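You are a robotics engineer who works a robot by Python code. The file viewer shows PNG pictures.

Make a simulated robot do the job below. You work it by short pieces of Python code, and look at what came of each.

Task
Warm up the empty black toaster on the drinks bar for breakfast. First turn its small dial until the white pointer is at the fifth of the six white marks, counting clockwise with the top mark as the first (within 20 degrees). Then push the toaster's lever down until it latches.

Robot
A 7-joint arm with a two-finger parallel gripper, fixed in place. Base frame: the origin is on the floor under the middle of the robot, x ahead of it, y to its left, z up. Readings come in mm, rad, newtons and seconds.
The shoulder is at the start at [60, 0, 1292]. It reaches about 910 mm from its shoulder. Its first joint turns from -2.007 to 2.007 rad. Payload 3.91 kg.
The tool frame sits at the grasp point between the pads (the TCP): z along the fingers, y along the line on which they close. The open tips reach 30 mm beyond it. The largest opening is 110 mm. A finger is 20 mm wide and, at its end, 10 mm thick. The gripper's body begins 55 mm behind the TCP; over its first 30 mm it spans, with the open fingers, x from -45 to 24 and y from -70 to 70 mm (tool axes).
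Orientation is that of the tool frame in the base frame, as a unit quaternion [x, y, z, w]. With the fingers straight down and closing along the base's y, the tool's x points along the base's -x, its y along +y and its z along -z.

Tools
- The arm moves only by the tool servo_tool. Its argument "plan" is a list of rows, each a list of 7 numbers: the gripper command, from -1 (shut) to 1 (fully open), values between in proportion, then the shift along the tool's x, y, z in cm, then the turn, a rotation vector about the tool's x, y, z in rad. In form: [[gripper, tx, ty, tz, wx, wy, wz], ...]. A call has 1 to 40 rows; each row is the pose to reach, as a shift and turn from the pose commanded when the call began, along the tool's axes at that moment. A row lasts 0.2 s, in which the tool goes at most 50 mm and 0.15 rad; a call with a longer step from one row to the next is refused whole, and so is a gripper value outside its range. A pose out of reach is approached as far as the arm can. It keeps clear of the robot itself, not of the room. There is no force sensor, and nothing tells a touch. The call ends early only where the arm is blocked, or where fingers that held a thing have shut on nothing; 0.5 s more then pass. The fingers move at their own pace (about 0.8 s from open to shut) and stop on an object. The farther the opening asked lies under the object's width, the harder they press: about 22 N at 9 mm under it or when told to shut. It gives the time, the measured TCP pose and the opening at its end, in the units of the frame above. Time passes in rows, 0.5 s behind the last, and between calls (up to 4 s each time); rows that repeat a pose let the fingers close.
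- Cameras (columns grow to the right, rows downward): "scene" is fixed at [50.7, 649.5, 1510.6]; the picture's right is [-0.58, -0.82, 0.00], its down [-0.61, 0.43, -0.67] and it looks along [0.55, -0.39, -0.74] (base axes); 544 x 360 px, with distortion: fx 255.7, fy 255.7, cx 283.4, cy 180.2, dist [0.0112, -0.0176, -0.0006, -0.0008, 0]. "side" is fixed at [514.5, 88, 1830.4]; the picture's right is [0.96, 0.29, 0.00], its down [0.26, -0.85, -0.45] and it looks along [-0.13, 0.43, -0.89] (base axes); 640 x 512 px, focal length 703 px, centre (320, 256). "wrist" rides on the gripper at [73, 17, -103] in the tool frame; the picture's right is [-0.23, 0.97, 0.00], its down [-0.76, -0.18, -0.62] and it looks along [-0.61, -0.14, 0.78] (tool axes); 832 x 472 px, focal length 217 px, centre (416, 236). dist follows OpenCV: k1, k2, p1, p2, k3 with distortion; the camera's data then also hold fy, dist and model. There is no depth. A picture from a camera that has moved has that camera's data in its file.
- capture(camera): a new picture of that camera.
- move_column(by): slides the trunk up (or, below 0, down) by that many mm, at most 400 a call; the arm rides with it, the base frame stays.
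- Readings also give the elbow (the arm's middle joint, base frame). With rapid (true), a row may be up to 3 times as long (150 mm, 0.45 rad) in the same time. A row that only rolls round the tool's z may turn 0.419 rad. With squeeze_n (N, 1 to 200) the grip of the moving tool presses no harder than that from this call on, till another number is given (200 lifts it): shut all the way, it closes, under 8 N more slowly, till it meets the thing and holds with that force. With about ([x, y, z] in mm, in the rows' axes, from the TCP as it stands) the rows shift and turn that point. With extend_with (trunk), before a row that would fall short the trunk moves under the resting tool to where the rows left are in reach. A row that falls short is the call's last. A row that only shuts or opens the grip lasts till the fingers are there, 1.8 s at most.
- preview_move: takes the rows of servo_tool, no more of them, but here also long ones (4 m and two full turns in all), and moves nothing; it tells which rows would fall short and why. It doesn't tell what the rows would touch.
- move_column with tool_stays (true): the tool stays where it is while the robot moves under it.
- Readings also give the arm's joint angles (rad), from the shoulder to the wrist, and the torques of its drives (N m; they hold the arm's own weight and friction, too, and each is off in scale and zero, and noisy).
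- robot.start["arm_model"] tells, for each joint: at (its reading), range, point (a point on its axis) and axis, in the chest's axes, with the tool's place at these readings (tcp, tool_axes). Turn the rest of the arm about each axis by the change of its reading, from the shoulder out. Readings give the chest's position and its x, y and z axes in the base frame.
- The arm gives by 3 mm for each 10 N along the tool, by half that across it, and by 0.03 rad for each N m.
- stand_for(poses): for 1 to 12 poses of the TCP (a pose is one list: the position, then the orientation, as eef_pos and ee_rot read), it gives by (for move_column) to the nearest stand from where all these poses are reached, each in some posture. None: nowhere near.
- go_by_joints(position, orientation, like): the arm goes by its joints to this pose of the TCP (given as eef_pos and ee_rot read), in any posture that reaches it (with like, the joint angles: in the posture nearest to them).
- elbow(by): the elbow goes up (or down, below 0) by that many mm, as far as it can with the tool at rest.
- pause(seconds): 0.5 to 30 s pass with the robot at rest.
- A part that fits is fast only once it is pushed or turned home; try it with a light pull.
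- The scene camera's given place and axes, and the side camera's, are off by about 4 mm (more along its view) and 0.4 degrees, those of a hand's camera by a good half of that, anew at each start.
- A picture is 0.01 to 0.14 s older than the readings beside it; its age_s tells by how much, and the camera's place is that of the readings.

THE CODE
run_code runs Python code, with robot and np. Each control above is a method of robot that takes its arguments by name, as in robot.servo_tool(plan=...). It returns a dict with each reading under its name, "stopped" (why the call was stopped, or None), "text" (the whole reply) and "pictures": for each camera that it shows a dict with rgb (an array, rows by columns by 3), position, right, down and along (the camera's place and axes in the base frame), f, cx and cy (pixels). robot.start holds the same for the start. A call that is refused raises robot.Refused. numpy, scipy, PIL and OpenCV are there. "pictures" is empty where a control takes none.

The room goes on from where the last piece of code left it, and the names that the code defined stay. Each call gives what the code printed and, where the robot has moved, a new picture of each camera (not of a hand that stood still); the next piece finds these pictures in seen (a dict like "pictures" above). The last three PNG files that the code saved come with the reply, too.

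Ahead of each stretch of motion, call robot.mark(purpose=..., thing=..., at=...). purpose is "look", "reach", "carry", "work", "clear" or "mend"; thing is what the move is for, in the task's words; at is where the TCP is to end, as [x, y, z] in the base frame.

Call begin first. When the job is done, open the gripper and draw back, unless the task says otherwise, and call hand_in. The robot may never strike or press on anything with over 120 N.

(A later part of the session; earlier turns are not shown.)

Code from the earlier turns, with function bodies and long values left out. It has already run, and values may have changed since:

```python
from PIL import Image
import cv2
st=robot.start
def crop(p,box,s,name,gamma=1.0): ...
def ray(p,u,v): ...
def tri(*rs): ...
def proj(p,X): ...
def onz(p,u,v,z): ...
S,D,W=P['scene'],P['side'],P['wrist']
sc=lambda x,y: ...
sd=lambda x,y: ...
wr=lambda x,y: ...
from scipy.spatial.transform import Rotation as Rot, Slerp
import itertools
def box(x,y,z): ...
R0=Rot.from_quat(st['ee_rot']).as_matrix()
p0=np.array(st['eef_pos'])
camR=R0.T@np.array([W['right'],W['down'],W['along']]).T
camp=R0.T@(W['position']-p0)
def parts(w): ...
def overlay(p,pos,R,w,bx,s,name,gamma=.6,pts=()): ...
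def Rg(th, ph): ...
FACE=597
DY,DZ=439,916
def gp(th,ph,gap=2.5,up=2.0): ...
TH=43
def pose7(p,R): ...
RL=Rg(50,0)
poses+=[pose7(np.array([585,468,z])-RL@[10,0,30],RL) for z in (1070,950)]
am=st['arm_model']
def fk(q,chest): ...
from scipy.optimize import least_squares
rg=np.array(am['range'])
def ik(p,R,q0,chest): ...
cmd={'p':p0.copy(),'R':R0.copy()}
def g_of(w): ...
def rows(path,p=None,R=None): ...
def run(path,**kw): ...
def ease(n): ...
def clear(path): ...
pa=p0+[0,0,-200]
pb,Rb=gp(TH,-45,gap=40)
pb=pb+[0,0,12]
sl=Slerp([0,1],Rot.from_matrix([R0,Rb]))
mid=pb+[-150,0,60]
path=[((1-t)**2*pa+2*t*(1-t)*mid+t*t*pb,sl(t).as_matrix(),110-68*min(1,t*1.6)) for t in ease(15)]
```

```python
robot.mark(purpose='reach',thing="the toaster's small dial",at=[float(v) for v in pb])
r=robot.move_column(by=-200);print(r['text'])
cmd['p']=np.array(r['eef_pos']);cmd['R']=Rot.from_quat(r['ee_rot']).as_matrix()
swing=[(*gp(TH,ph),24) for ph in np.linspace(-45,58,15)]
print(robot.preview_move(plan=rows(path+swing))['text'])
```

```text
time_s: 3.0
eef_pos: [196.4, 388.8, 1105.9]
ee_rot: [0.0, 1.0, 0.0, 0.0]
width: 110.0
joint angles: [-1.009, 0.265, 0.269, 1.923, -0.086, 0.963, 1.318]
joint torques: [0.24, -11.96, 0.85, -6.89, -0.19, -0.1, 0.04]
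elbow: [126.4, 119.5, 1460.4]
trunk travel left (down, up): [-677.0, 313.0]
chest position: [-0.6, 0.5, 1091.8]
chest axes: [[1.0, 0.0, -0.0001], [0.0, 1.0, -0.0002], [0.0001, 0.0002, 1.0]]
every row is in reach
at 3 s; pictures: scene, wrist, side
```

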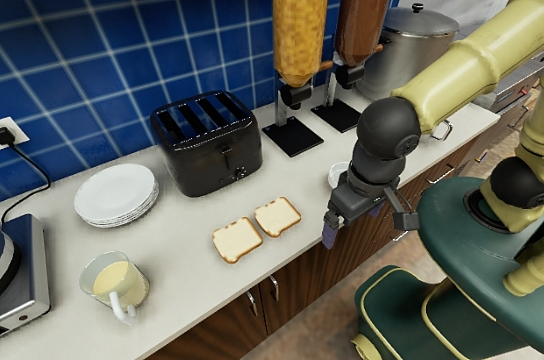

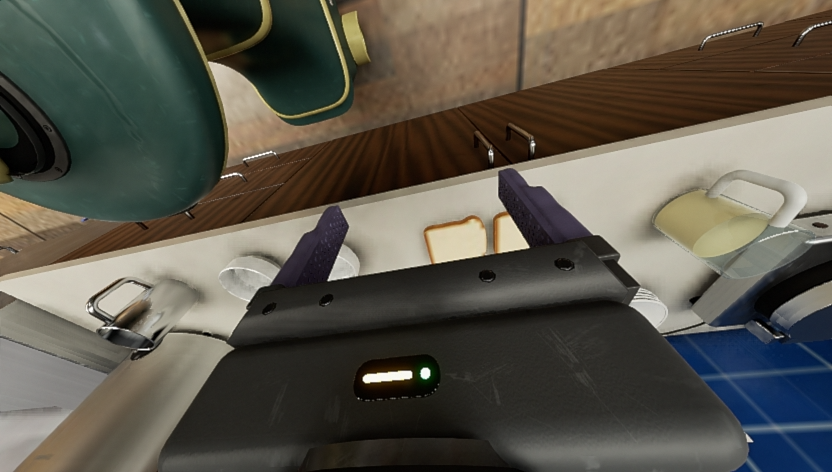

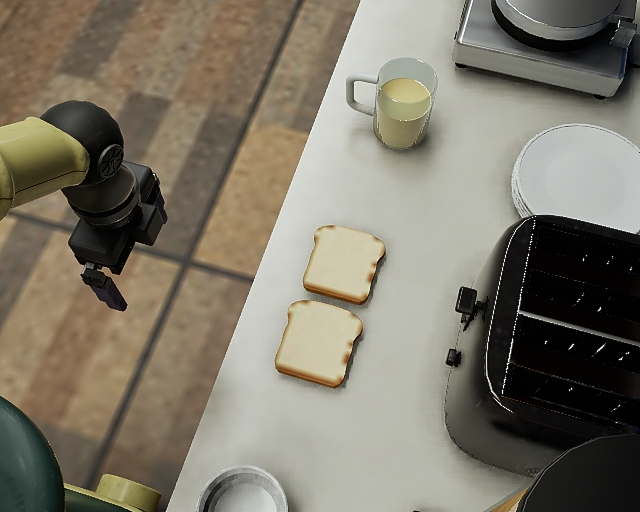

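```python
r=run(path)
P1=r['pictures'];r1=r
print(P1.keys())
crop(P1['wrist'],(320,130,520,280),6,'a.png',0.6)
crop(P1['side'],(380,270,500,400),8,'b.png',0.6)
```

```text
time_s: 6.3
eef_pos: [529.9, 450.1, 938.6]
ee_rot: [-0.153, 0.846, -0.353, 0.369]
width: 42.0
joint angles: [-1.147, 1.178, -0.222, 1.107, -0.956, 1.19, 1.225]
joint torques: [0.28, -25.46, -2.51, -6.43, -1.09, 0.61, -0.09]
elbow: [217.3, 336.7, 1204.3]
joints allow a turn about the tool's z of: [2.618, -4.363]
trunk travel left (down, up): [-677.0, 313.0]
chest position: [-0.5, 0.5, 1091.7]
chest axes: [[1.0, 0.0, -0.0002], [0.0, 1.0, -0.0002], [0.0002, 0.0002, 1.0]]
err [ 1.7  0.4 -0.1] [-0.26 -0.13 -0.  ]
dict_keys([])
Traceback (most recent call last):
  File "code8", line 5, in <module>
    crop(P1['wrist'],(320,130,520,280),6,'a.png',0.6)
         ~~^^^^^^^^^
KeyError: 'wrist'
at 6 s; pictures: scene, wrist, side
```

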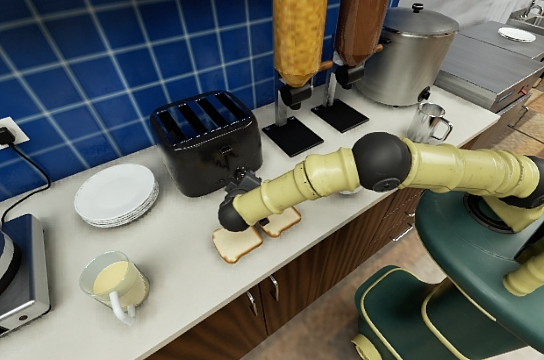

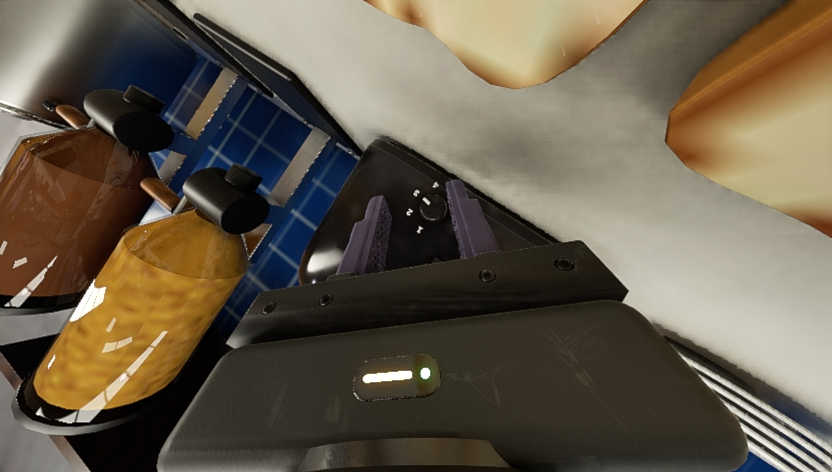

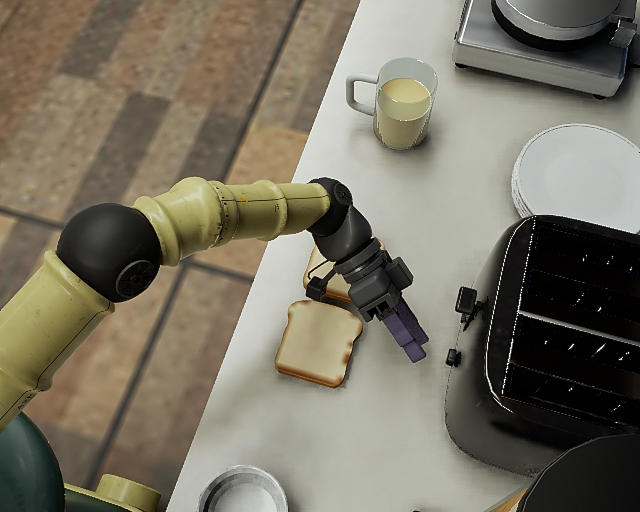

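```python
P1=dict(seen)
pm1=np.array(r1['eef_pos']);Rm1=Rot.from_quat(r1['ee_rot']).as_matrix()
print({a:b for a,b in P1['wrist'].items() if a!='rgb'})
crop(P1['wrist'],(390,170,470,245),12,'a.png',0.5)
overlay(P1['wrist'],pm1,Rm1,42,(340,160,500,280),7,'b.png',pts=[(597,439,916),(586,439,916)])
overlay(P1['side'],pm1,Rm1,42,(385,300,485,385),11,'c.png',pts=[(597,439,916),(586,439,916)])
```

```text
{'position': array([403.5, 473.6, 938.9]), 'right': array([ 0.155 ,  0.8047, -0.573 ]), 'down': array([0.0617, 0.571 , 0.8187]), 'along': array([ 0.986 , -0.1623,  0.0388]), 'f': 217.1, 'cx': 416.0, 'cy': 236.0, 'age_s': 0.047}
at 6 s; pictures: a.png, b.png, c.png
```

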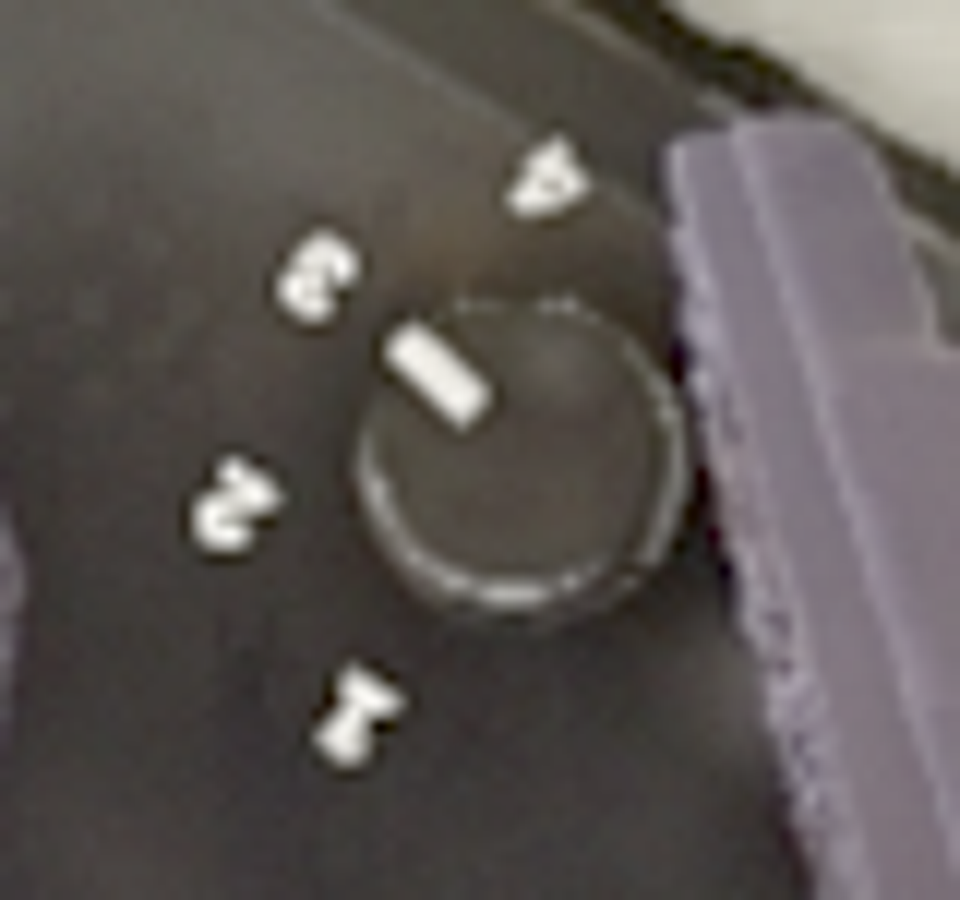

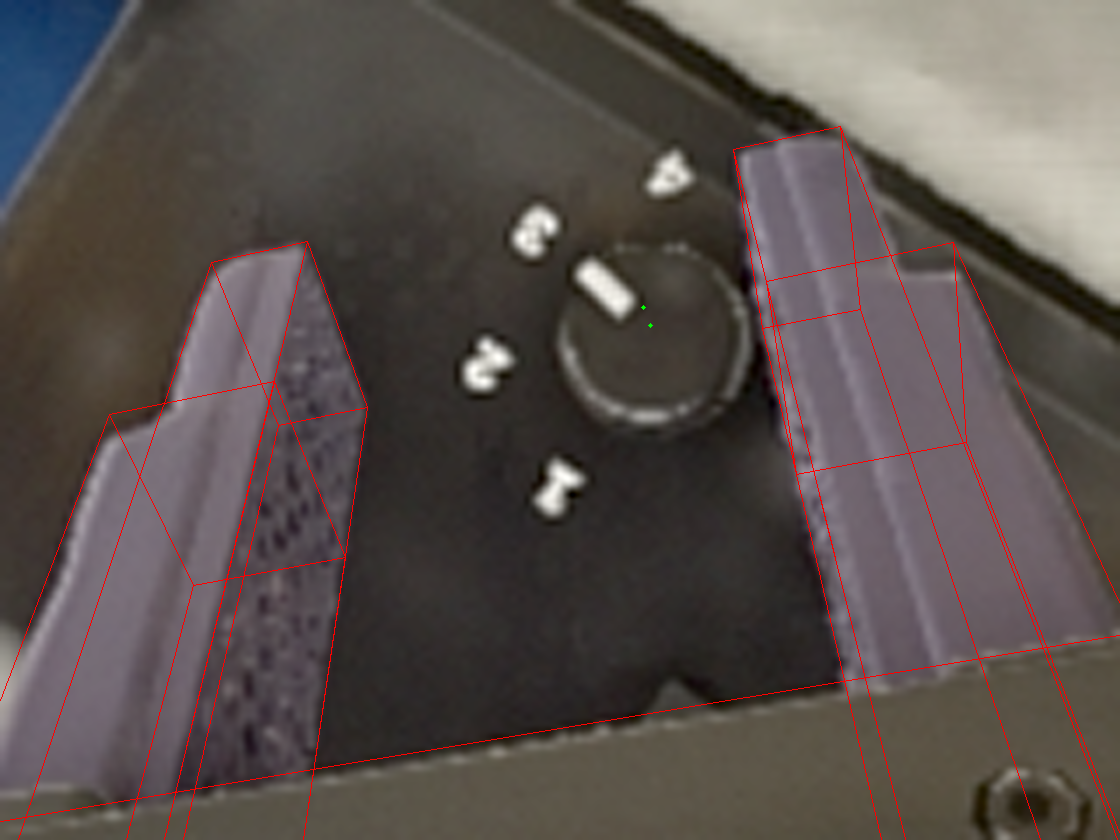

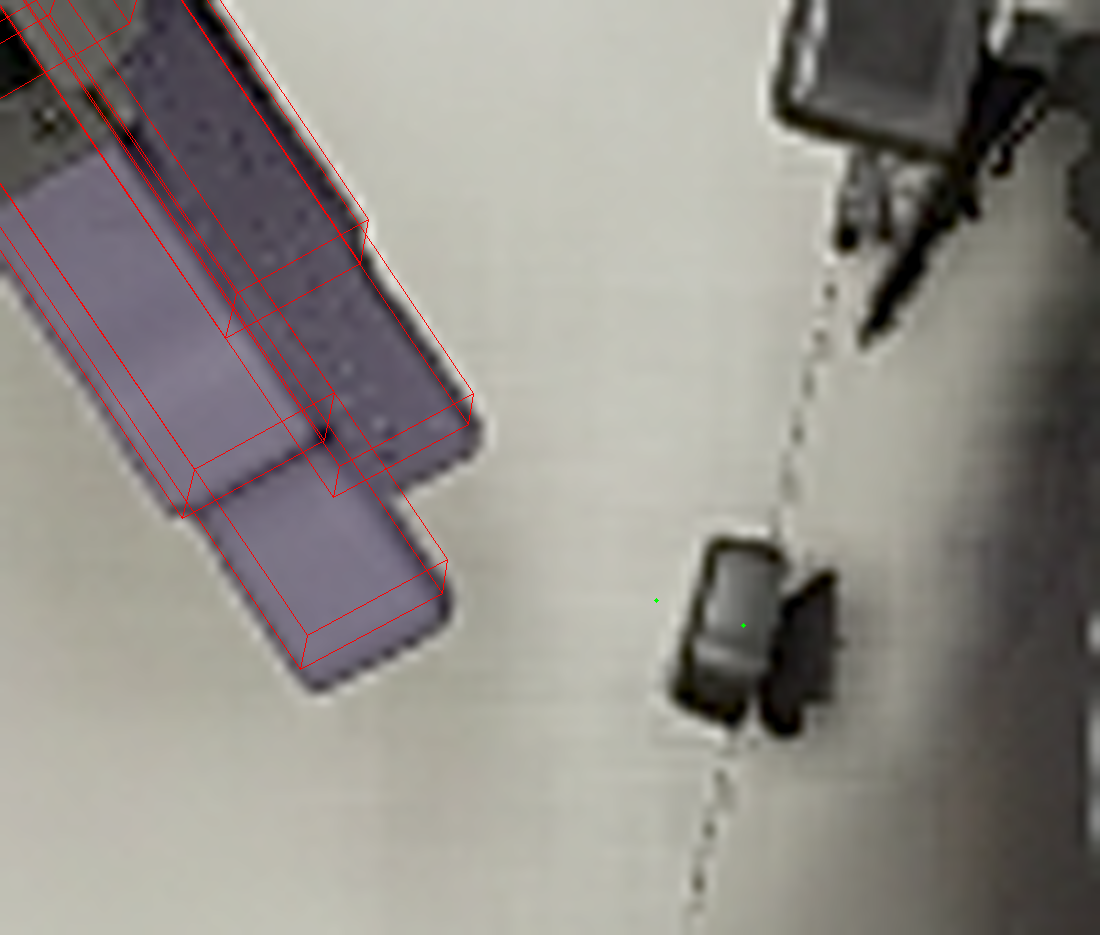

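```python
W1=P1['wrist']
def onx(r,x):
    o,d=r;return (o+d*(x-o[0])/d[0]).round(1)
w1=lambda x,y:ray(W1,390+x/12,170+y/12)
s1=lambda x,y:ray(D,385+(x-9)/11,300+(y-22)/11)
C=tri(w1(524,452),s1(687,615));print('dial front',C)
xf=C[0][0]
for nm,(x,y) in dict(front_a=(708,540),front_b=(668,690),back_a=(787,553),back_b=(742,728),refl_a=(783,615),refl_b=(760,700),edge1=(831,290),edge2=(698,880),tipU=(483,440),tipL=(453,612)).items():
    o,d=s1(x,y);print(nm,[(o+d*(z-o[2])/d[2]).round(1) for z in ((917,) if nm[0] in 'fbr' else (885,) if nm[0]=='e' else (944,) if nm=='tipU' else (908,))])
print('tips',pm1+Rm1@[-10,21,30],pm1+Rm1@[-10,-31,30])
c=onx(w1(524,452),xf);print('c',c)
for e in ((355,460),(693,450),(520,297),(520,612)): print(np.linalg.norm(onx(w1(*e),xf)-c))
def ang(X,c): return round(float(np.degrees(np.arctan2(-(X[1]-c[1]),X[2]-c[2]))%360),1),round(float(np.hypot(*(X-c)[1:])),1)
print('pointer',ang(onx(w1(400,337),xf),c),ang(onx(w1(400,337),xf),onx(w1(478,412),xf)))
for xm in (596,599,602):
    print(xm,[ang(onx(w1(*e),xm),c) for e in ((355,715),(233,505),(317,275),(549,180))])
wr0=lambda x,y:ray(W,420+x/9,225+y/9)
for a,b in (((355,715),(385,285)),((233,505),(331,279)),((317,275),(309,244))): print(tri(w1(*a),wr0(*b)))
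print('pointer',tri(w1(438,375),wr0(347,219)))
print('toast corner',tri(ray(W1,520,88),ray(D,361,324)))
```

```text
dial front (array([588.4, 441. , 917.2]), [0.7, 0.7])
front_a [array([588.7, 450.7, 917. ])]
front_b [array([588.1, 430.1, 917. ])]
back_a [array([598.5, 451.8, 917. ])]
back_b [array([597.8, 428. , 917. ])]
refl_a [array([599.6, 443.7, 917. ])]
refl_b [array([599.2, 432.2, 917. ])]
edge1 [array([599.5, 501.8, 885. ])]
edge2 [array([599.6, 418.7, 885. ])]
tipU [array([557.7, 444.6, 944. ])]
tipL [array([560.9, 435.7, 908. ])]
tips [558.71595368 455.54465069 914.49612909] [558.63076873 418.94013921 951.42988714]
c [588.4 441.6 917.5]
12.220065466273066
12.010412149464269
11.300442469213364
11.537764081484772
pointer (98.8, 12.4) (100.0, 8.0)
596 [(1.0, 22.4), (49.6, 22.7), (98.5, 22.4), (148.3, 22.1)]
599 [(2.3, 22.4), (51.1, 23.3), (98.9, 23.3), (147.6, 23.0)]
602 [(3.6, 22.4), (52.4, 23.7), (99.5, 24.2), (147.0, 23.9)]
(array([596.6, 440.2, 939.7]), [1.0, 1.0])
(array([597.5, 423.1, 931.9]), [0.8, 0.8])
(array([597.2, 418.3, 913.8]), [0.8, 0.8])
pointer (array([586.4, 432.5, 916.2]), [1.2, 1.2])
toast corner (array([464.6, 461.6, 889.9]), [2.2, 2.2])
at 6 s; pictures: none, as the robot has not moved
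```

```python
FACE=598.5;DY,DZ=441.4,917.4
cmd['p']=pm1.copy()
pg,Rgr=gp(TH,-45,gap=2.3,up=0.5)
print(pg, onx(w1(820,88),600))
robot.mark(purpose='reach',thing="the toaster's small dial",at=[float(v) for v in pg])
path=[]
for t in ease(6):
    s=min(1,t/0.65);s=1-(1-s)**2
    path.append((pm1+(pg-pm1)*np.array([t,s,s]),Rgr,42-6*s))
clear(path[-1:])
r2=run(path)
P2={k:robot.capture(camera=k)['pictures'][k] for k in ('wrist','side')}
pm2=np.array(r2['eef_pos']);Rm2=Rot.from_quat(r2['ee_rot']).as_matrix()
overlay(P2['wrist'],pm2,Rm2,r2['width'],(340,160,500,280),7,'b.png',pts=[(598,DY,DZ),(588.3,DY,DZ)])
crop(P2['side'],(385,300,485,385),11,'c.png',0.6)
```

```text
[567.43940535 451.04947173 927.04947173] [600.  442.2 881.1]
[567. 451. 927.] {'body': (902, 543), 'bump': (963, 543), 'f1': (887, 596), 'f2': (920, 596), 'cam': (902, 447), 'wrist': (929, 516)}
time_s: 7.9
eef_pos: [567.4, 450.1, 927.9]
ee_rot: [-0.153, 0.846, -0.352, 0.369]
width: 35.1
joint angles: [-1.086, 1.262, -0.222, 0.949, -0.949, 1.197, 1.145]
joint torques: [0.65, -25.31, -2.21, -7.2, -0.92, 0.5, 0.0]
elbow: [244.6, 334.4, 1175.3]
joints allow a turn about the tool's z of: [2.618, -4.189]
trunk travel left (down, up): [-677.0, 313.0]
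chest position: [-0.5, 0.4, 1091.7]
chest axes: [[1.0, 0.0, -0.0002], [0.0, 1.0, -0.0001], [0.0002, 0.0001, 1.0]]
err [-0.  -0.9  0.9] [-0.16 -0.11  0.04]
at 8 s; pictures: scene, wrist, side, b.png, c.png
```

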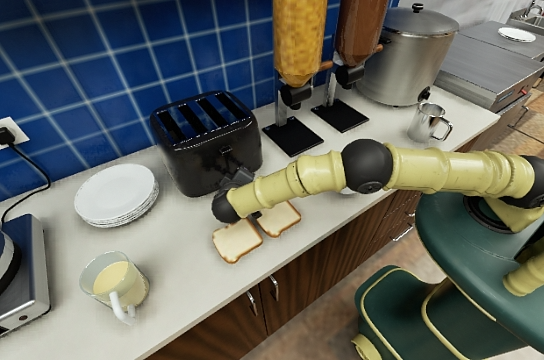

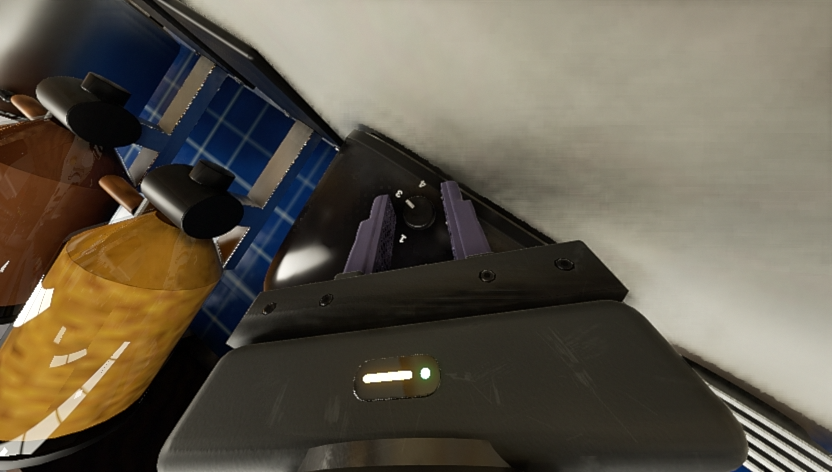

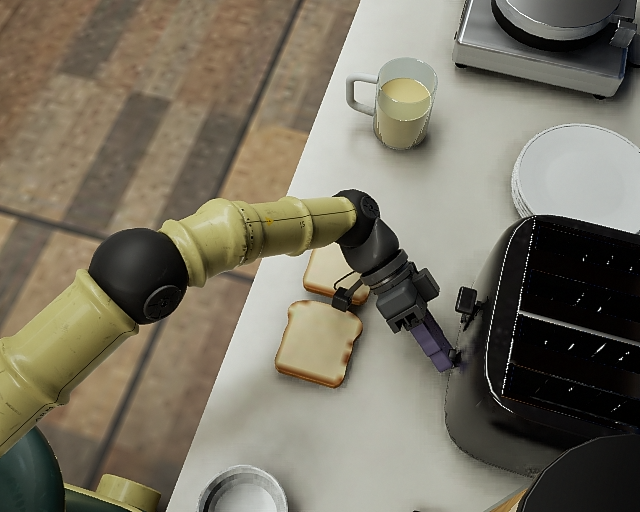

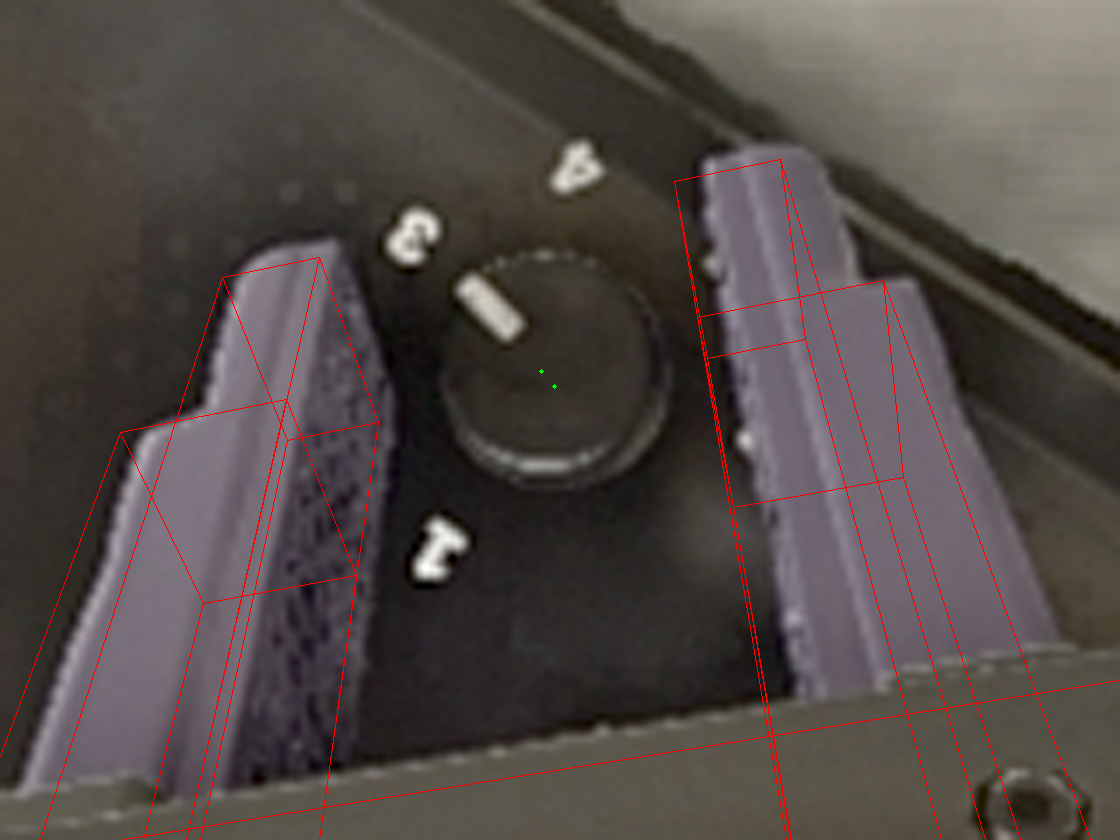

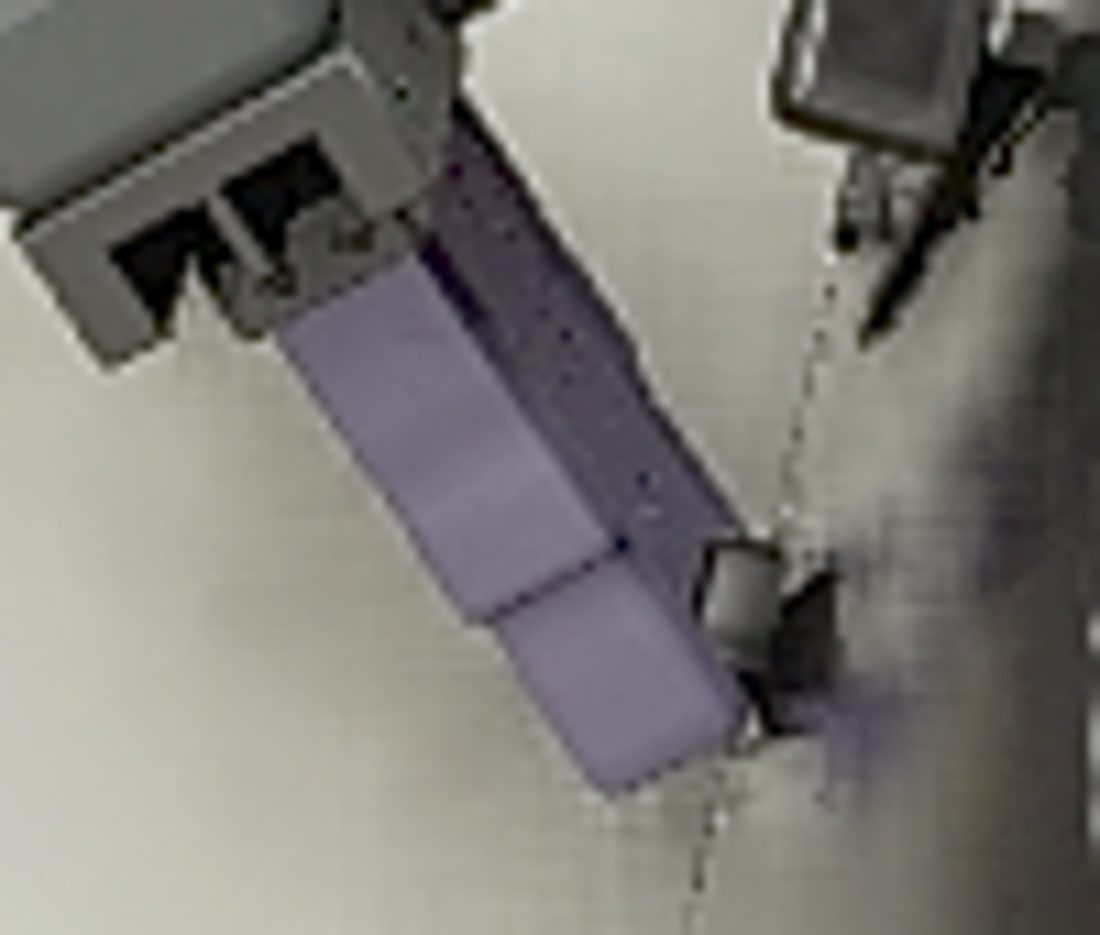

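```python
print(Rm1.T@(W1['position']-pm1),Rm2.T@(P2['wrist']['position']-pm2),Rm2.T@(seen['wrist']['position']-pm2))
def toolcam(rgb,cp,p=np.zeros(3),R=np.eye(3)):
    A=R@camR
    return dict(rgb=rgb,position=p+R@cp,right=A[:,0],down=A[:,1],along=A[:,2],f=217.1,cx=416.,cy=236.)
for cp in (np.array([73,17,-103.]),Rm1.T@(W1['position']-pm1)):
    T=toolcam(P2['wrist']['rgb'],cp,pg,Rgr)
    w2=lambda x,y:ray(T,340+x/7,160+y/7)
    print(cp,'dial',onx(w2(556,364),588.3))
    for nm,uv,pt in (('L lead',(394,405),[-10,-18,30]),('L trail',(335,240),[10,-18,30]),('R trail',(702,158),[10,18,30])):
        X=pg+Rgr@pt;print(nm,(onx(w2(*uv),X[0])-X).round(1))
o,d=s1(752,712);print(o+d*(937-o[2])/d[2],pg+Rgr@[-10,-28,30])
cp=Rm1.T@(W1['position']-pm1)
T=toolcam(P2['wrist']['rgb'],cp,pg,Rgr)
ring=[(588.3,DY+11.7*np.cos(a),DZ+11.7*np.sin(a)) for a in np.arange(0,6.28,.3)]
overlay(T,pg,Rgr,36,(360,170,480,260),9,'b.png',pts=ring)
```

```text
[  73.69460593   16.12227914 -104.10800724] [  74.62621303   18.58291656 -102.53966813] [  74.62621303   18.58291656 -102.53966813]
[  73.   17. -103.] dial [588.3 443.1 917.6]
L lead [ 0.   0.5 -0.3]
L trail [ 0.   0.6 -0.1]
R trail [ 0.   0.5 -0.2]
[  73.69460593   16.12227914 -104.10800724] dial [588.3 442.3 918.3]
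L lead [ 0.  -0.3  0.5]
L trail [ 0.  -0.3  0.7]
R trail [ 0.  -0.2  0.3]
[596.72078854 422.86237316 937.        ] [596.2        421.95456352 937.55254326]
at 8 s; pictures: b.png
```

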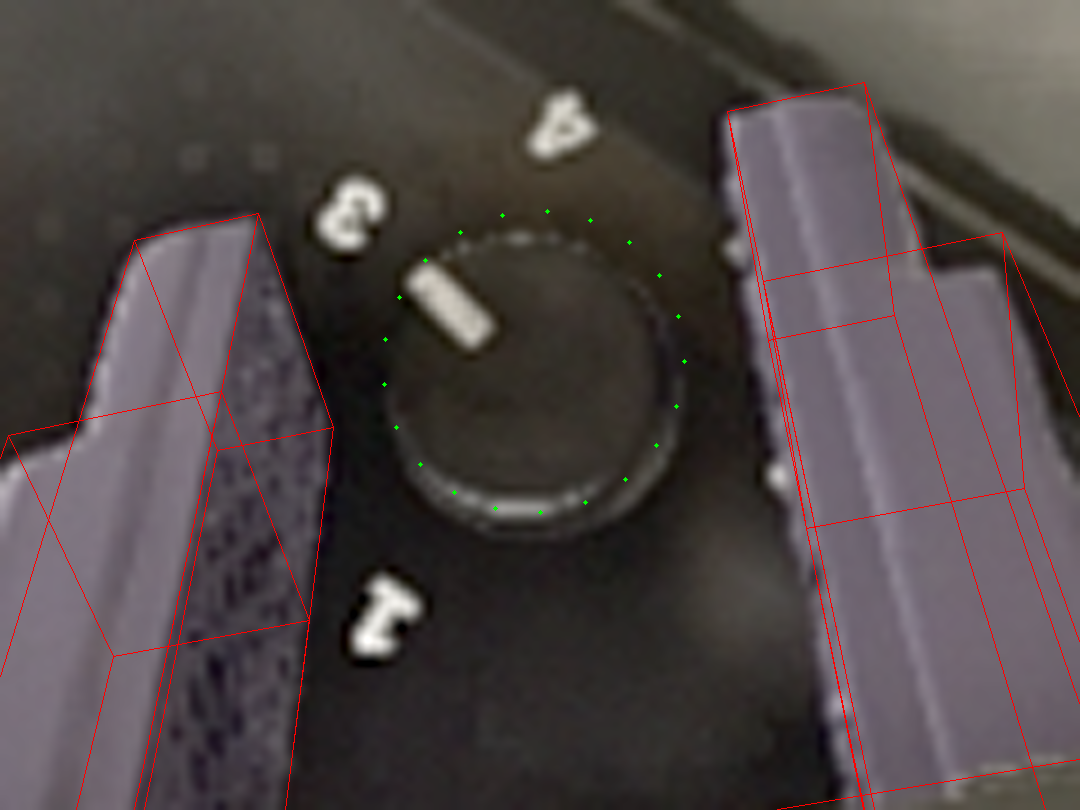

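```python
DY,DZ=442.7,918.2
pg,Rgr=gp(TH,-45,gap=2.3,up=0.3)
swing=[(*gp(TH,-45+100*t,gap=2.3,up=0.3),0) for t in ease(20)]
pv=robot.preview_move(plan=rows(swing))['text'];print(pv)
assert 'every row is in reach' in pv
robot.mark(purpose='reach',thing="the toaster's small dial",at=[float(v) for v in pg])
r=run([(pg,Rgr,30),(pg,Rgr,0)])
if 19<r['width']<26:
    robot.mark(purpose='work',thing="the toaster's small dial",at=[float(v) for v in swing[-1][0]])
    r3=run(swing)
P3={k:robot.capture(camera=k)['pictures'][k] for k in ('wrist','side','scene')}
crop(P3['wrist'],(360,160,480,260),9,'b.png',0.55)
crop(P3['side'],(385,300,485,385),9,'c.png',0.6)
crop(P3['scene'],(200,140,280,210),11,'a.png',0.6)
```

```text
every row is in reach
time_s: 8.7
eef_pos: [567.6, 449.2, 927.5]
ee_rot: [-0.152, 0.846, -0.354, 0.368]
width: 22.9
joint angles: [-1.086, 1.265, -0.223, 0.941, -0.948, 1.204, 1.14]
joint torques: [-0.66, -25.24, -1.3, -6.91, -0.74, -0.45, -0.03]
elbow: [246.2, 333.7, 1176.1]
joints allow a turn about the tool's z of: [2.618, -4.189]
trunk travel left (down, up): [-677.0, 313.0]
chest position: [-0.7, 0.2, 1091.8]
chest axes: [[1.0, 0.0, 0.0], [0.0, 1.0, 0.0002], [0.0, -0.0002, 1.0]]
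err [ 0.2 -3.  -0.2] [-0.33 -0.09 -0.18]
time_s: 13.2
eef_pos: [565.6, 429.1, 925.5]
ee_rot: [0.187, 0.813, 0.422, 0.354]
width: 22.8
joint angles: [-1.447, 1.389, -1.129, 1.861, -0.218, -0.904, 2.372]
joint torques: [-2.11, -20.94, -7.49, -4.46, 0.55, -1.06, -0.01]
elbow: [141.8, 377.8, 1146.5]
joints allow a turn about the tool's z of: [3.84, -1.222]
trunk travel left (down, up): [-677.0, 313.0]
chest position: [-0.6, 0.0, 1091.3]
chest axes: [[1.0, 0.0, -0.0001], [0.0, 1.0, 0.0003], [0.0001, -0.0003, 1.0]]
err [-1.8 -2.6 -0.4] [-0.    0.12 -0.35]
at 13 s; pictures: scene, wrist, side, b.png, c.png, a.png
```

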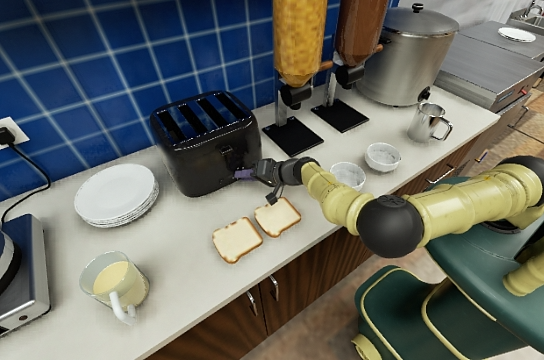

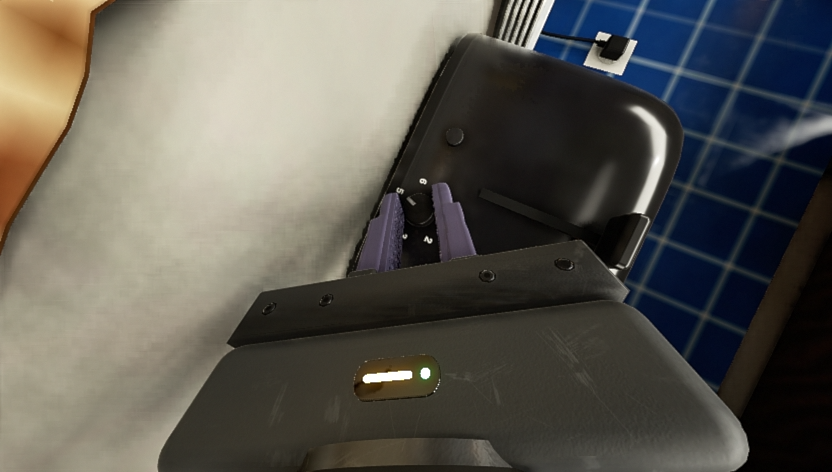

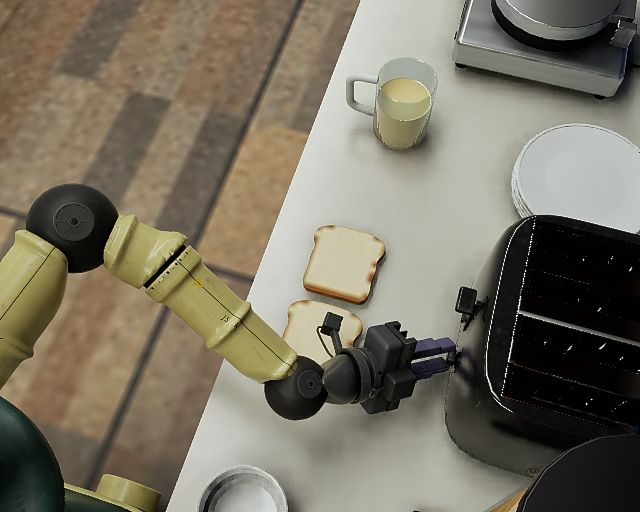

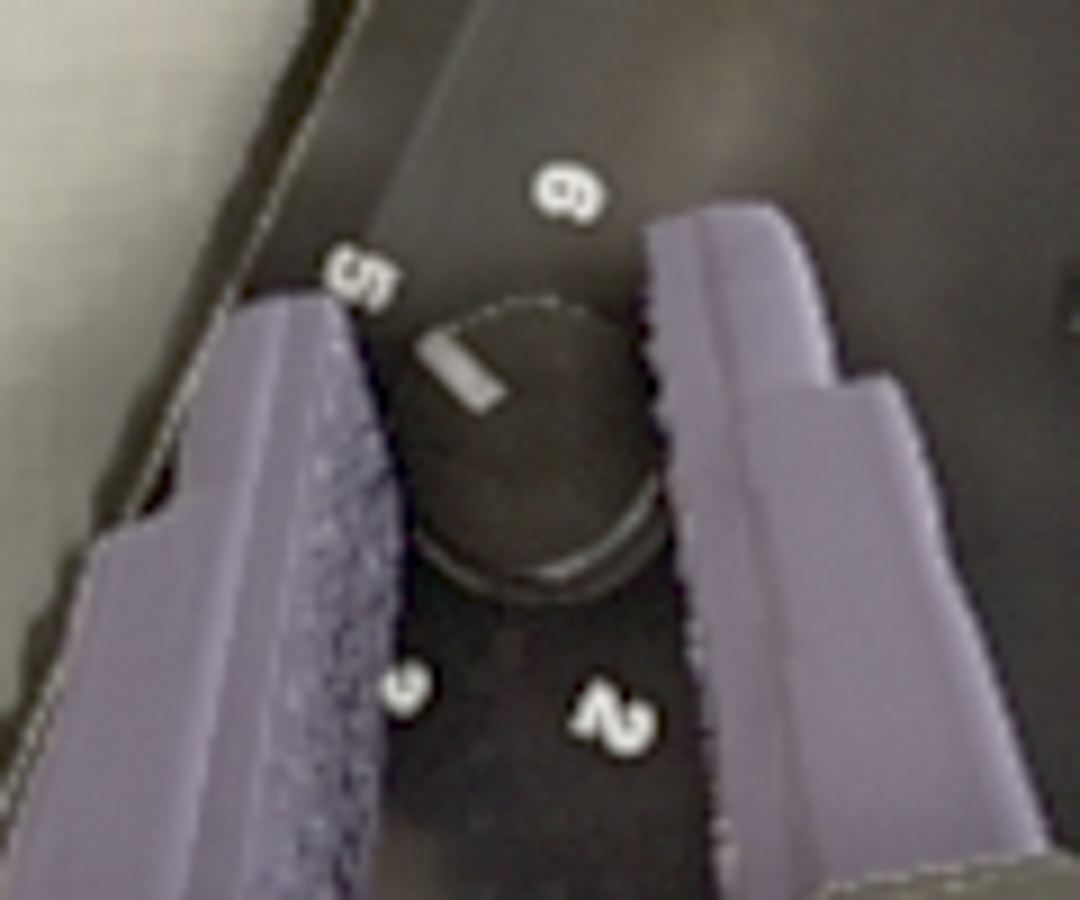

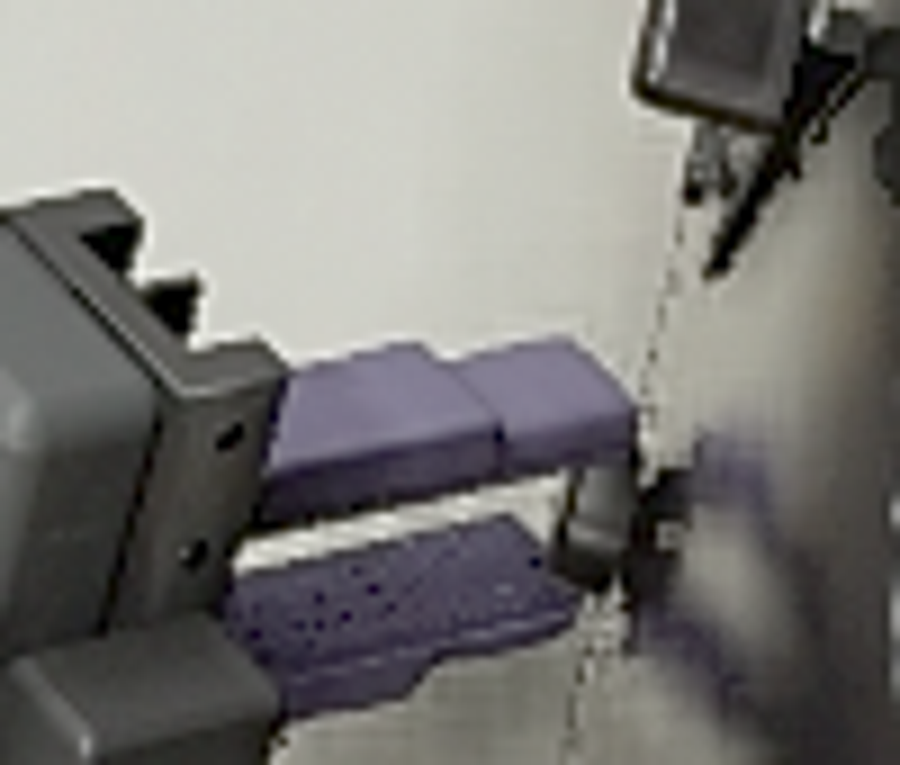

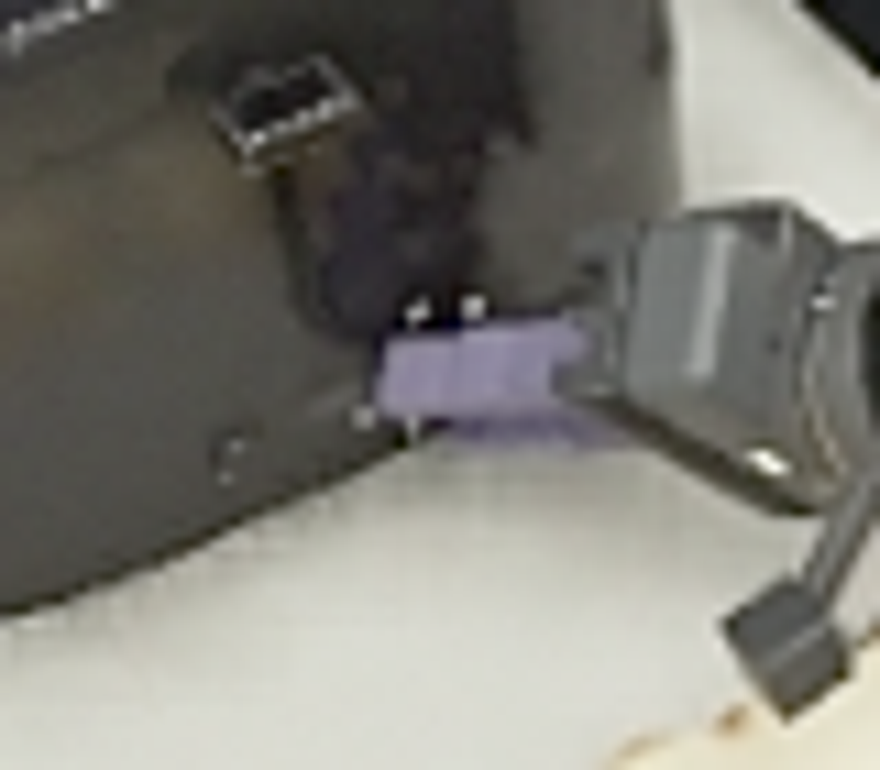

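```python
W3=P3['wrist']
crop(W3,(440,160,680,300),5,'a.png',0.45)
w3=lambda x,y:ray(W3,360+x/9,160+y/9)
c=onx(w3(535,442),588.3);print(c,'pointer',ang(onx(w3(430,340),588),c),ang(onx(w3(430,340),588),onx(w3(493,403),588)),'5:',ang(onx(w3(362,277),597),c))
sdc=lambda x,y:ray(D,420+x/7-0.8,260+y/7-2)
def onz2(r,z):
    o,d=r;return (o+d*(z-o[2])/d[2]).round(1)
for z in (1032,1040): print([onz2(sdc(*e),z) for e in ((283,185),(400,208),(247,352),(362,385))])
print('slot bottom',tri(sdc(307,495),ray(W3,480,192),ray(S,170+528/9,120+447/9)))
crop(S,(210,135,245,175),24,'b.png',0.5)
```

```text
[588.3 441.3 920. ] pointer (199.5, 11.7) (200.5, 7.2) 5: (200.0, 22.5)
[array([ 575.4,  489.8, 1032. ]), array([ 596.2,  491.4, 1032. ]), array([ 575.9,  456.3, 1032. ]), array([ 596.4,  456. , 1032. ])]
[array([ 574.8,  485.8, 1040. ]), array([ 595.4,  487.4, 1040. ]), array([ 575.2,  452.6, 1040. ]), array([ 595.6,  452.3, 1040. ])]
slot bottom (array([597.4, 469.3, 951. ]), [2.1, 2.0, 1.8])
at 13 s; pictures: a.png, b.png
```

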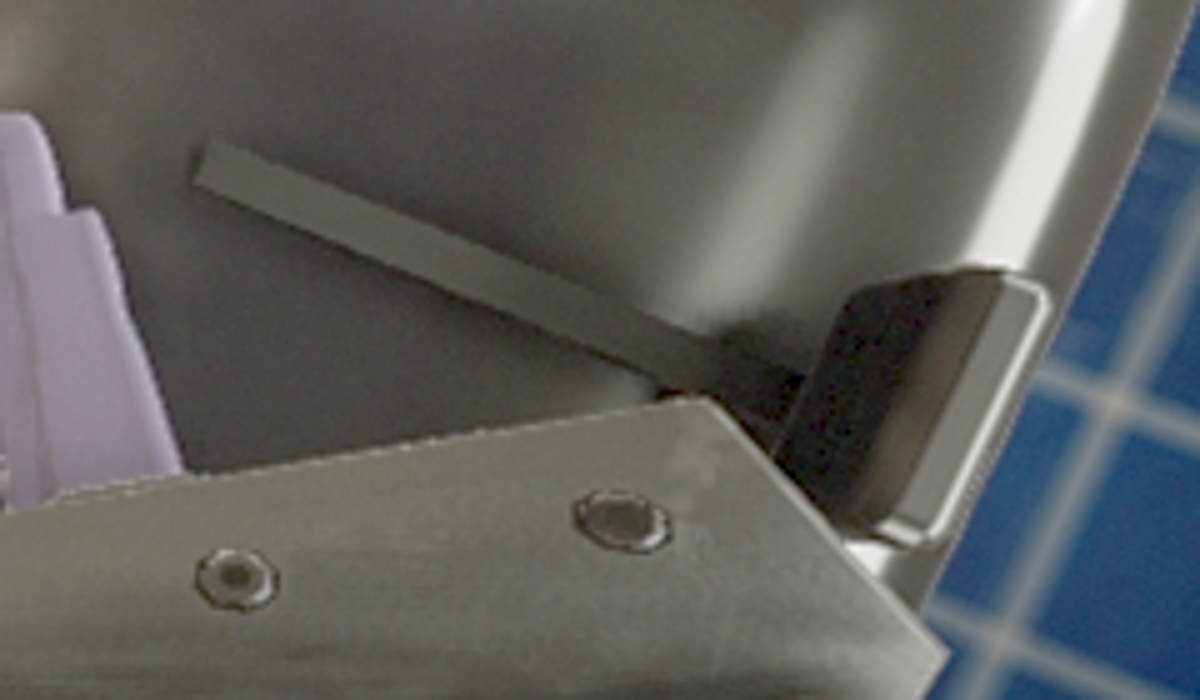

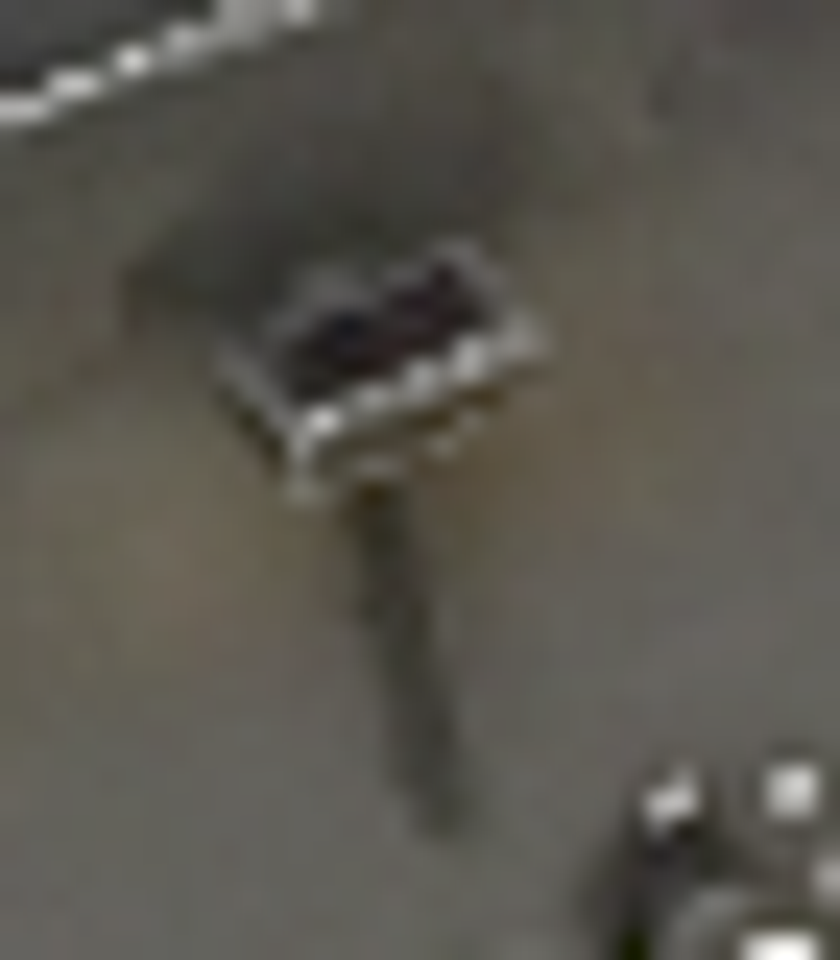

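```python
w4=lambda x,y:ray(W3,440+x/5,160+y/5)
print('lever front top',onx(w4(1050,290),575.5),onx(w4(935,542),575.5),'front bottom',onx(w4(1003,272),575.5),onx(w4(885,520),575.5),'under back',onx(w4(848,295),596))
print('slot end',onx(w4(203,162),598.5))
# lever press pose: lowest tip edge (tool [10,0,30]) on the lever's top
TL=60
RL=Rg(TL,0)
def lp(z,x=580.5,y=470.5): return np.array([x,y,z])-RL@[10,0,30]
for TL in (35,40,45,50):
    RL=Rg(TL,0);print(TL);clear([(lp(z),RL,0) for z in (1040,960)])
```

```text
lever front top [ 575.5  485.9 1039.9] [ 575.5  456.1 1040.5] front bottom [ 575.5  486.  1035.2] [ 575.5  456.2 1035.3] under back [ 596.   485.5 1033.3]
slot end [598.5 470.9 953. ]
35
[ 562.  470. 1065.] {'body': (1077, 530), 'bump': (1128, 526), 'f1': (1040, 591), 'f2': (1040, 591), 'cam': (1046, 440), 'wrist': (1094, 496)}
[562. 470. 985.] {'body': (997, 530), 'bump': (1048, 526), 'f1': (960, 591), 'f2': (960, 591), 'cam': (966, 440), 'wrist': (1014, 496)}
40
[ 564.  470. 1067.] {'body': (1083, 537), 'bump': (1133, 535), 'f1': (1040, 593), 'f2': (1040, 593), 'cam': (1060, 442), 'wrist': (1105, 507)}
[564. 470. 987.] {'body': (1003, 537), 'bump': (1053, 535), 'f1': (960, 593), 'f2': (960, 593), 'cam': (980, 442), 'wrist': (1025, 507)}
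45
[ 566.  470. 1068.] {'body': (1090, 544), 'bump': (1138, 545), 'f1': (1040, 594), 'f2': (1040, 594), 'cam': (1073, 447), 'wrist': (1115, 518)}
[566. 470. 988.] {'body': (1010, 544), 'bump': (1058, 545), 'f1': (960, 594), 'f2': (960, 594), 'cam': (993, 447), 'wrist': (1035, 518)}
50
[ 569.  470. 1069.] {'body': (1096, 551), 'bump': (1142, 555), 'f1': (1040, 595), 'f2': (1040, 595), 'cam': (1085, 453), 'wrist': (1125, 530)}
[569. 470. 989.] {'body': (1016, 551), 'bump': (1062, 555), 'f1': (960, 595), 'f2': (960, 595), 'cam': (1005, 453), 'wrist': (1045, 530)}
at 13 s; pictures: none, as the robot has not moved
```

```python
TL=40;RL=Rg(TL,0)
def lp(z,x=582.0,y=471.5): return np.array([x,y,z])-RL@[10,0,30]
pA=cmd['p']+[-0.5,-1.2,-0.3];RA=cmd['R'].copy()
pB=pA+[-22,0,0];pE=lp(1050)
c1=pB+[-28,0,8];c2=pE+[-62,0,22]
sl=Slerp([0,1],Rot.from_matrix([RA,RL]))
arc=[((1-t)**3*pB+3*t*(1-t)**2*c1+3*t*t*(1-t)*c2+t**3*pE,sl(min(1,t/0.9)).as_matrix(),36*max(0,1-t/0.7)) for t in ease(12)]
clear(arc)
pv=robot.preview_move(plan=rows([(pB,RA,36)]+arc+[(lp(z),RL,0) for z in (1020,990,960)]))['text'];print(pv)
# distance of the fingers to the lever along the arc
def dlever(P_,R_,w):
    g=np.array(list(itertools.product((-10,0,10),(-w/2-15,-w/2,w/2,w/2+15),np.arange(-55,31,5))))@R_.T+P_
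    return np.linalg.norm(np.maximum(0,np.maximum(np.array([575,454,1029])-g,g-np.array([610,488,1041]))),axis=1).min()
dl=[round(dlever(*a),1) for a in arc];print(dl)
if 'every row is in reach' in pv and min(dl)>7:
    robot.mark(purpose='clear',thing="the toaster's small dial",at=[float(v) for v in pB])
    run([(pA,RA,36),(pA+[-1,0,0],RA,36),(pA+[-10,0,0],RA,36),(pB,RA,36)])
    robot.mark(purpose='reach',thing="the toaster's lever",at=[float(v) for v in pE])
    r4=run(arc)
    P4={k:robot.capture(camera=k)['pictures'][k] for k in ('wrist','side','scene')}
    crop(P4['wrist'],(300,0,560,290),4,'b.png',0.55)
    crop(P4['side'],(410,250,510,380),8,'c.png',0.6)
    crop(P4['scene'],(200,130,280,200),11,'a.png',0.6)
```

```text
[542. 431. 927.] {'body': (896, 517), 'bump': (955, 517), 'f1': (923, 570), 'f2': (889, 570), 'cam': (927, 421), 'wrist': (921, 490)}
[537. 432. 933.] {'body': (904, 512), 'bump': (964, 512), 'f1': (925, 565), 'f2': (895, 565), 'cam': (932, 416), 'wrist': (930, 485)}
[531. 434. 944.] {'body': (920, 507), 'bump': (981, 506), 'f1': (932, 560), 'f2': (907, 560), 'cam': (942, 410), 'wrist': (946, 479)}
[526. 438. 962.] {'body': (943, 501), 'bump': (1004, 500), 'f1': (946, 555), 'f2': (927, 555), 'cam': (960, 405), 'wrist': (969, 473)}
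[522. 444. 986.] {'body': (973, 497), 'bump': (1034, 496), 'f1': (966, 551), 'f2': (952, 551), 'cam': (983, 401), 'wrist': (999, 469)}
[ 521.  451. 1013.] {'body': (1006, 496), 'bump': (1066, 494), 'f1': (989, 550), 'f2': (981, 550), 'cam': (1009, 400), 'wrist': (1032, 467)}
[ 524.  458. 1038.] {'body': (1039, 498), 'bump': (1097, 496), 'f1': (1013, 553), 'f2': (1008, 553), 'cam': (1034, 402), 'wrist': (1064, 469)}
[ 530.  464. 1059.] {'body': (1065, 503), 'bump': (1121, 502), 'f1': (1032, 559), 'f2': (1030, 559), 'cam': (1054, 408), 'wrist': (1089, 474)}
[ 539.  468. 1072.] {'body': (1084, 512), 'bump': (1137, 510), 'f1': (1045, 568), 'f2': (1044, 568), 'cam': (1066, 417), 'wrist': (1107, 482)}
[ 549.  470. 1078.] {'body': (1095, 522), 'bump': (1144, 520), 'f1': (1051, 578), 'f2': (1051, 578), 'cam': (1071, 427), 'wrist': (1116, 492)}
[ 558.  471. 1079.] {'body': (1095, 531), 'bump': (1145, 529), 'f1': (1051, 587), 'f2': (1051, 587), 'cam': (1072, 436), 'wrist': (1116, 502)}
[ 565.  472. 1077.] {'body': (1093, 538), 'bump': (1143, 536), 'f1': (1050, 594), 'f2': (1050, 594), 'cam': (1070, 443), 'wrist': (1115, 509)}
every row is in reach
[np.float64(77.1), np.float64(75.9), np.float64(71.0), np.float64(61.7), np.float64(47.8), np.float64(31.2), np.float64(22.0), np.float64(16.4), np.float64(17.2), np.float64(14.1), np.float64(10.8), np.float64(9.0)]
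time_s: 14.6
eef_pos: [544.6, 429.9, 926.1]
ee_rot: [0.184, 0.814, 0.424, 0.352]
width: 35.9
joint angles: [-1.499, 1.388, -1.133, 1.92, -0.199, -0.925, 2.367]
joint torques: [-0.03, -20.07, -8.06, -1.79, 0.59, -0.37, 0.01]
elbow: [120.6, 382.3, 1144.9]
joints allow a turn about the tool's z of: [3.84, -1.222]
trunk travel left (down, up): [-677.0, 313.0]
chest position: [-0.8, -0.7, 1091.8]
chest axes: [[1.0, 0.0, 0.0], [0.0, 1.0, -0.0002], [0.0, 0.0002, 1.0]]
err [-0.3 -0.6  0.5] [0.05 0.16 0.13]
time_s: 17.7
eef_pos: [564.1, 469.6, 1076.2]
ee_rot: [0.002, 0.906, 0.0, 0.424]
width: 0.0
joint angles: [-1.058, 0.791, -0.215, 1.347, -0.937, 0.668, 1.613]
joint torques: [0.47, -22.88, -2.21, -7.26, -0.77, -0.14, 0.03]
elbow: [215.4, 257.6, 1340.1]
joints allow a turn about the tool's z of: [2.618, -4.712]
trunk travel left (down, up): [-677.0, 313.0]
chest position: [-0.8, -0.7, 1091.5]
chest axes: [[1.0, 0.0, 0.0], [0.0, 1.0, -0.0001], [0.0, 0.0001, 1.0]]
err [-1.3 -1.9 -0.7] [ 0.1  -0.16 -0.21]
at 18 s; pictures: scene, wrist, side, b.png, c.png, a.png
```

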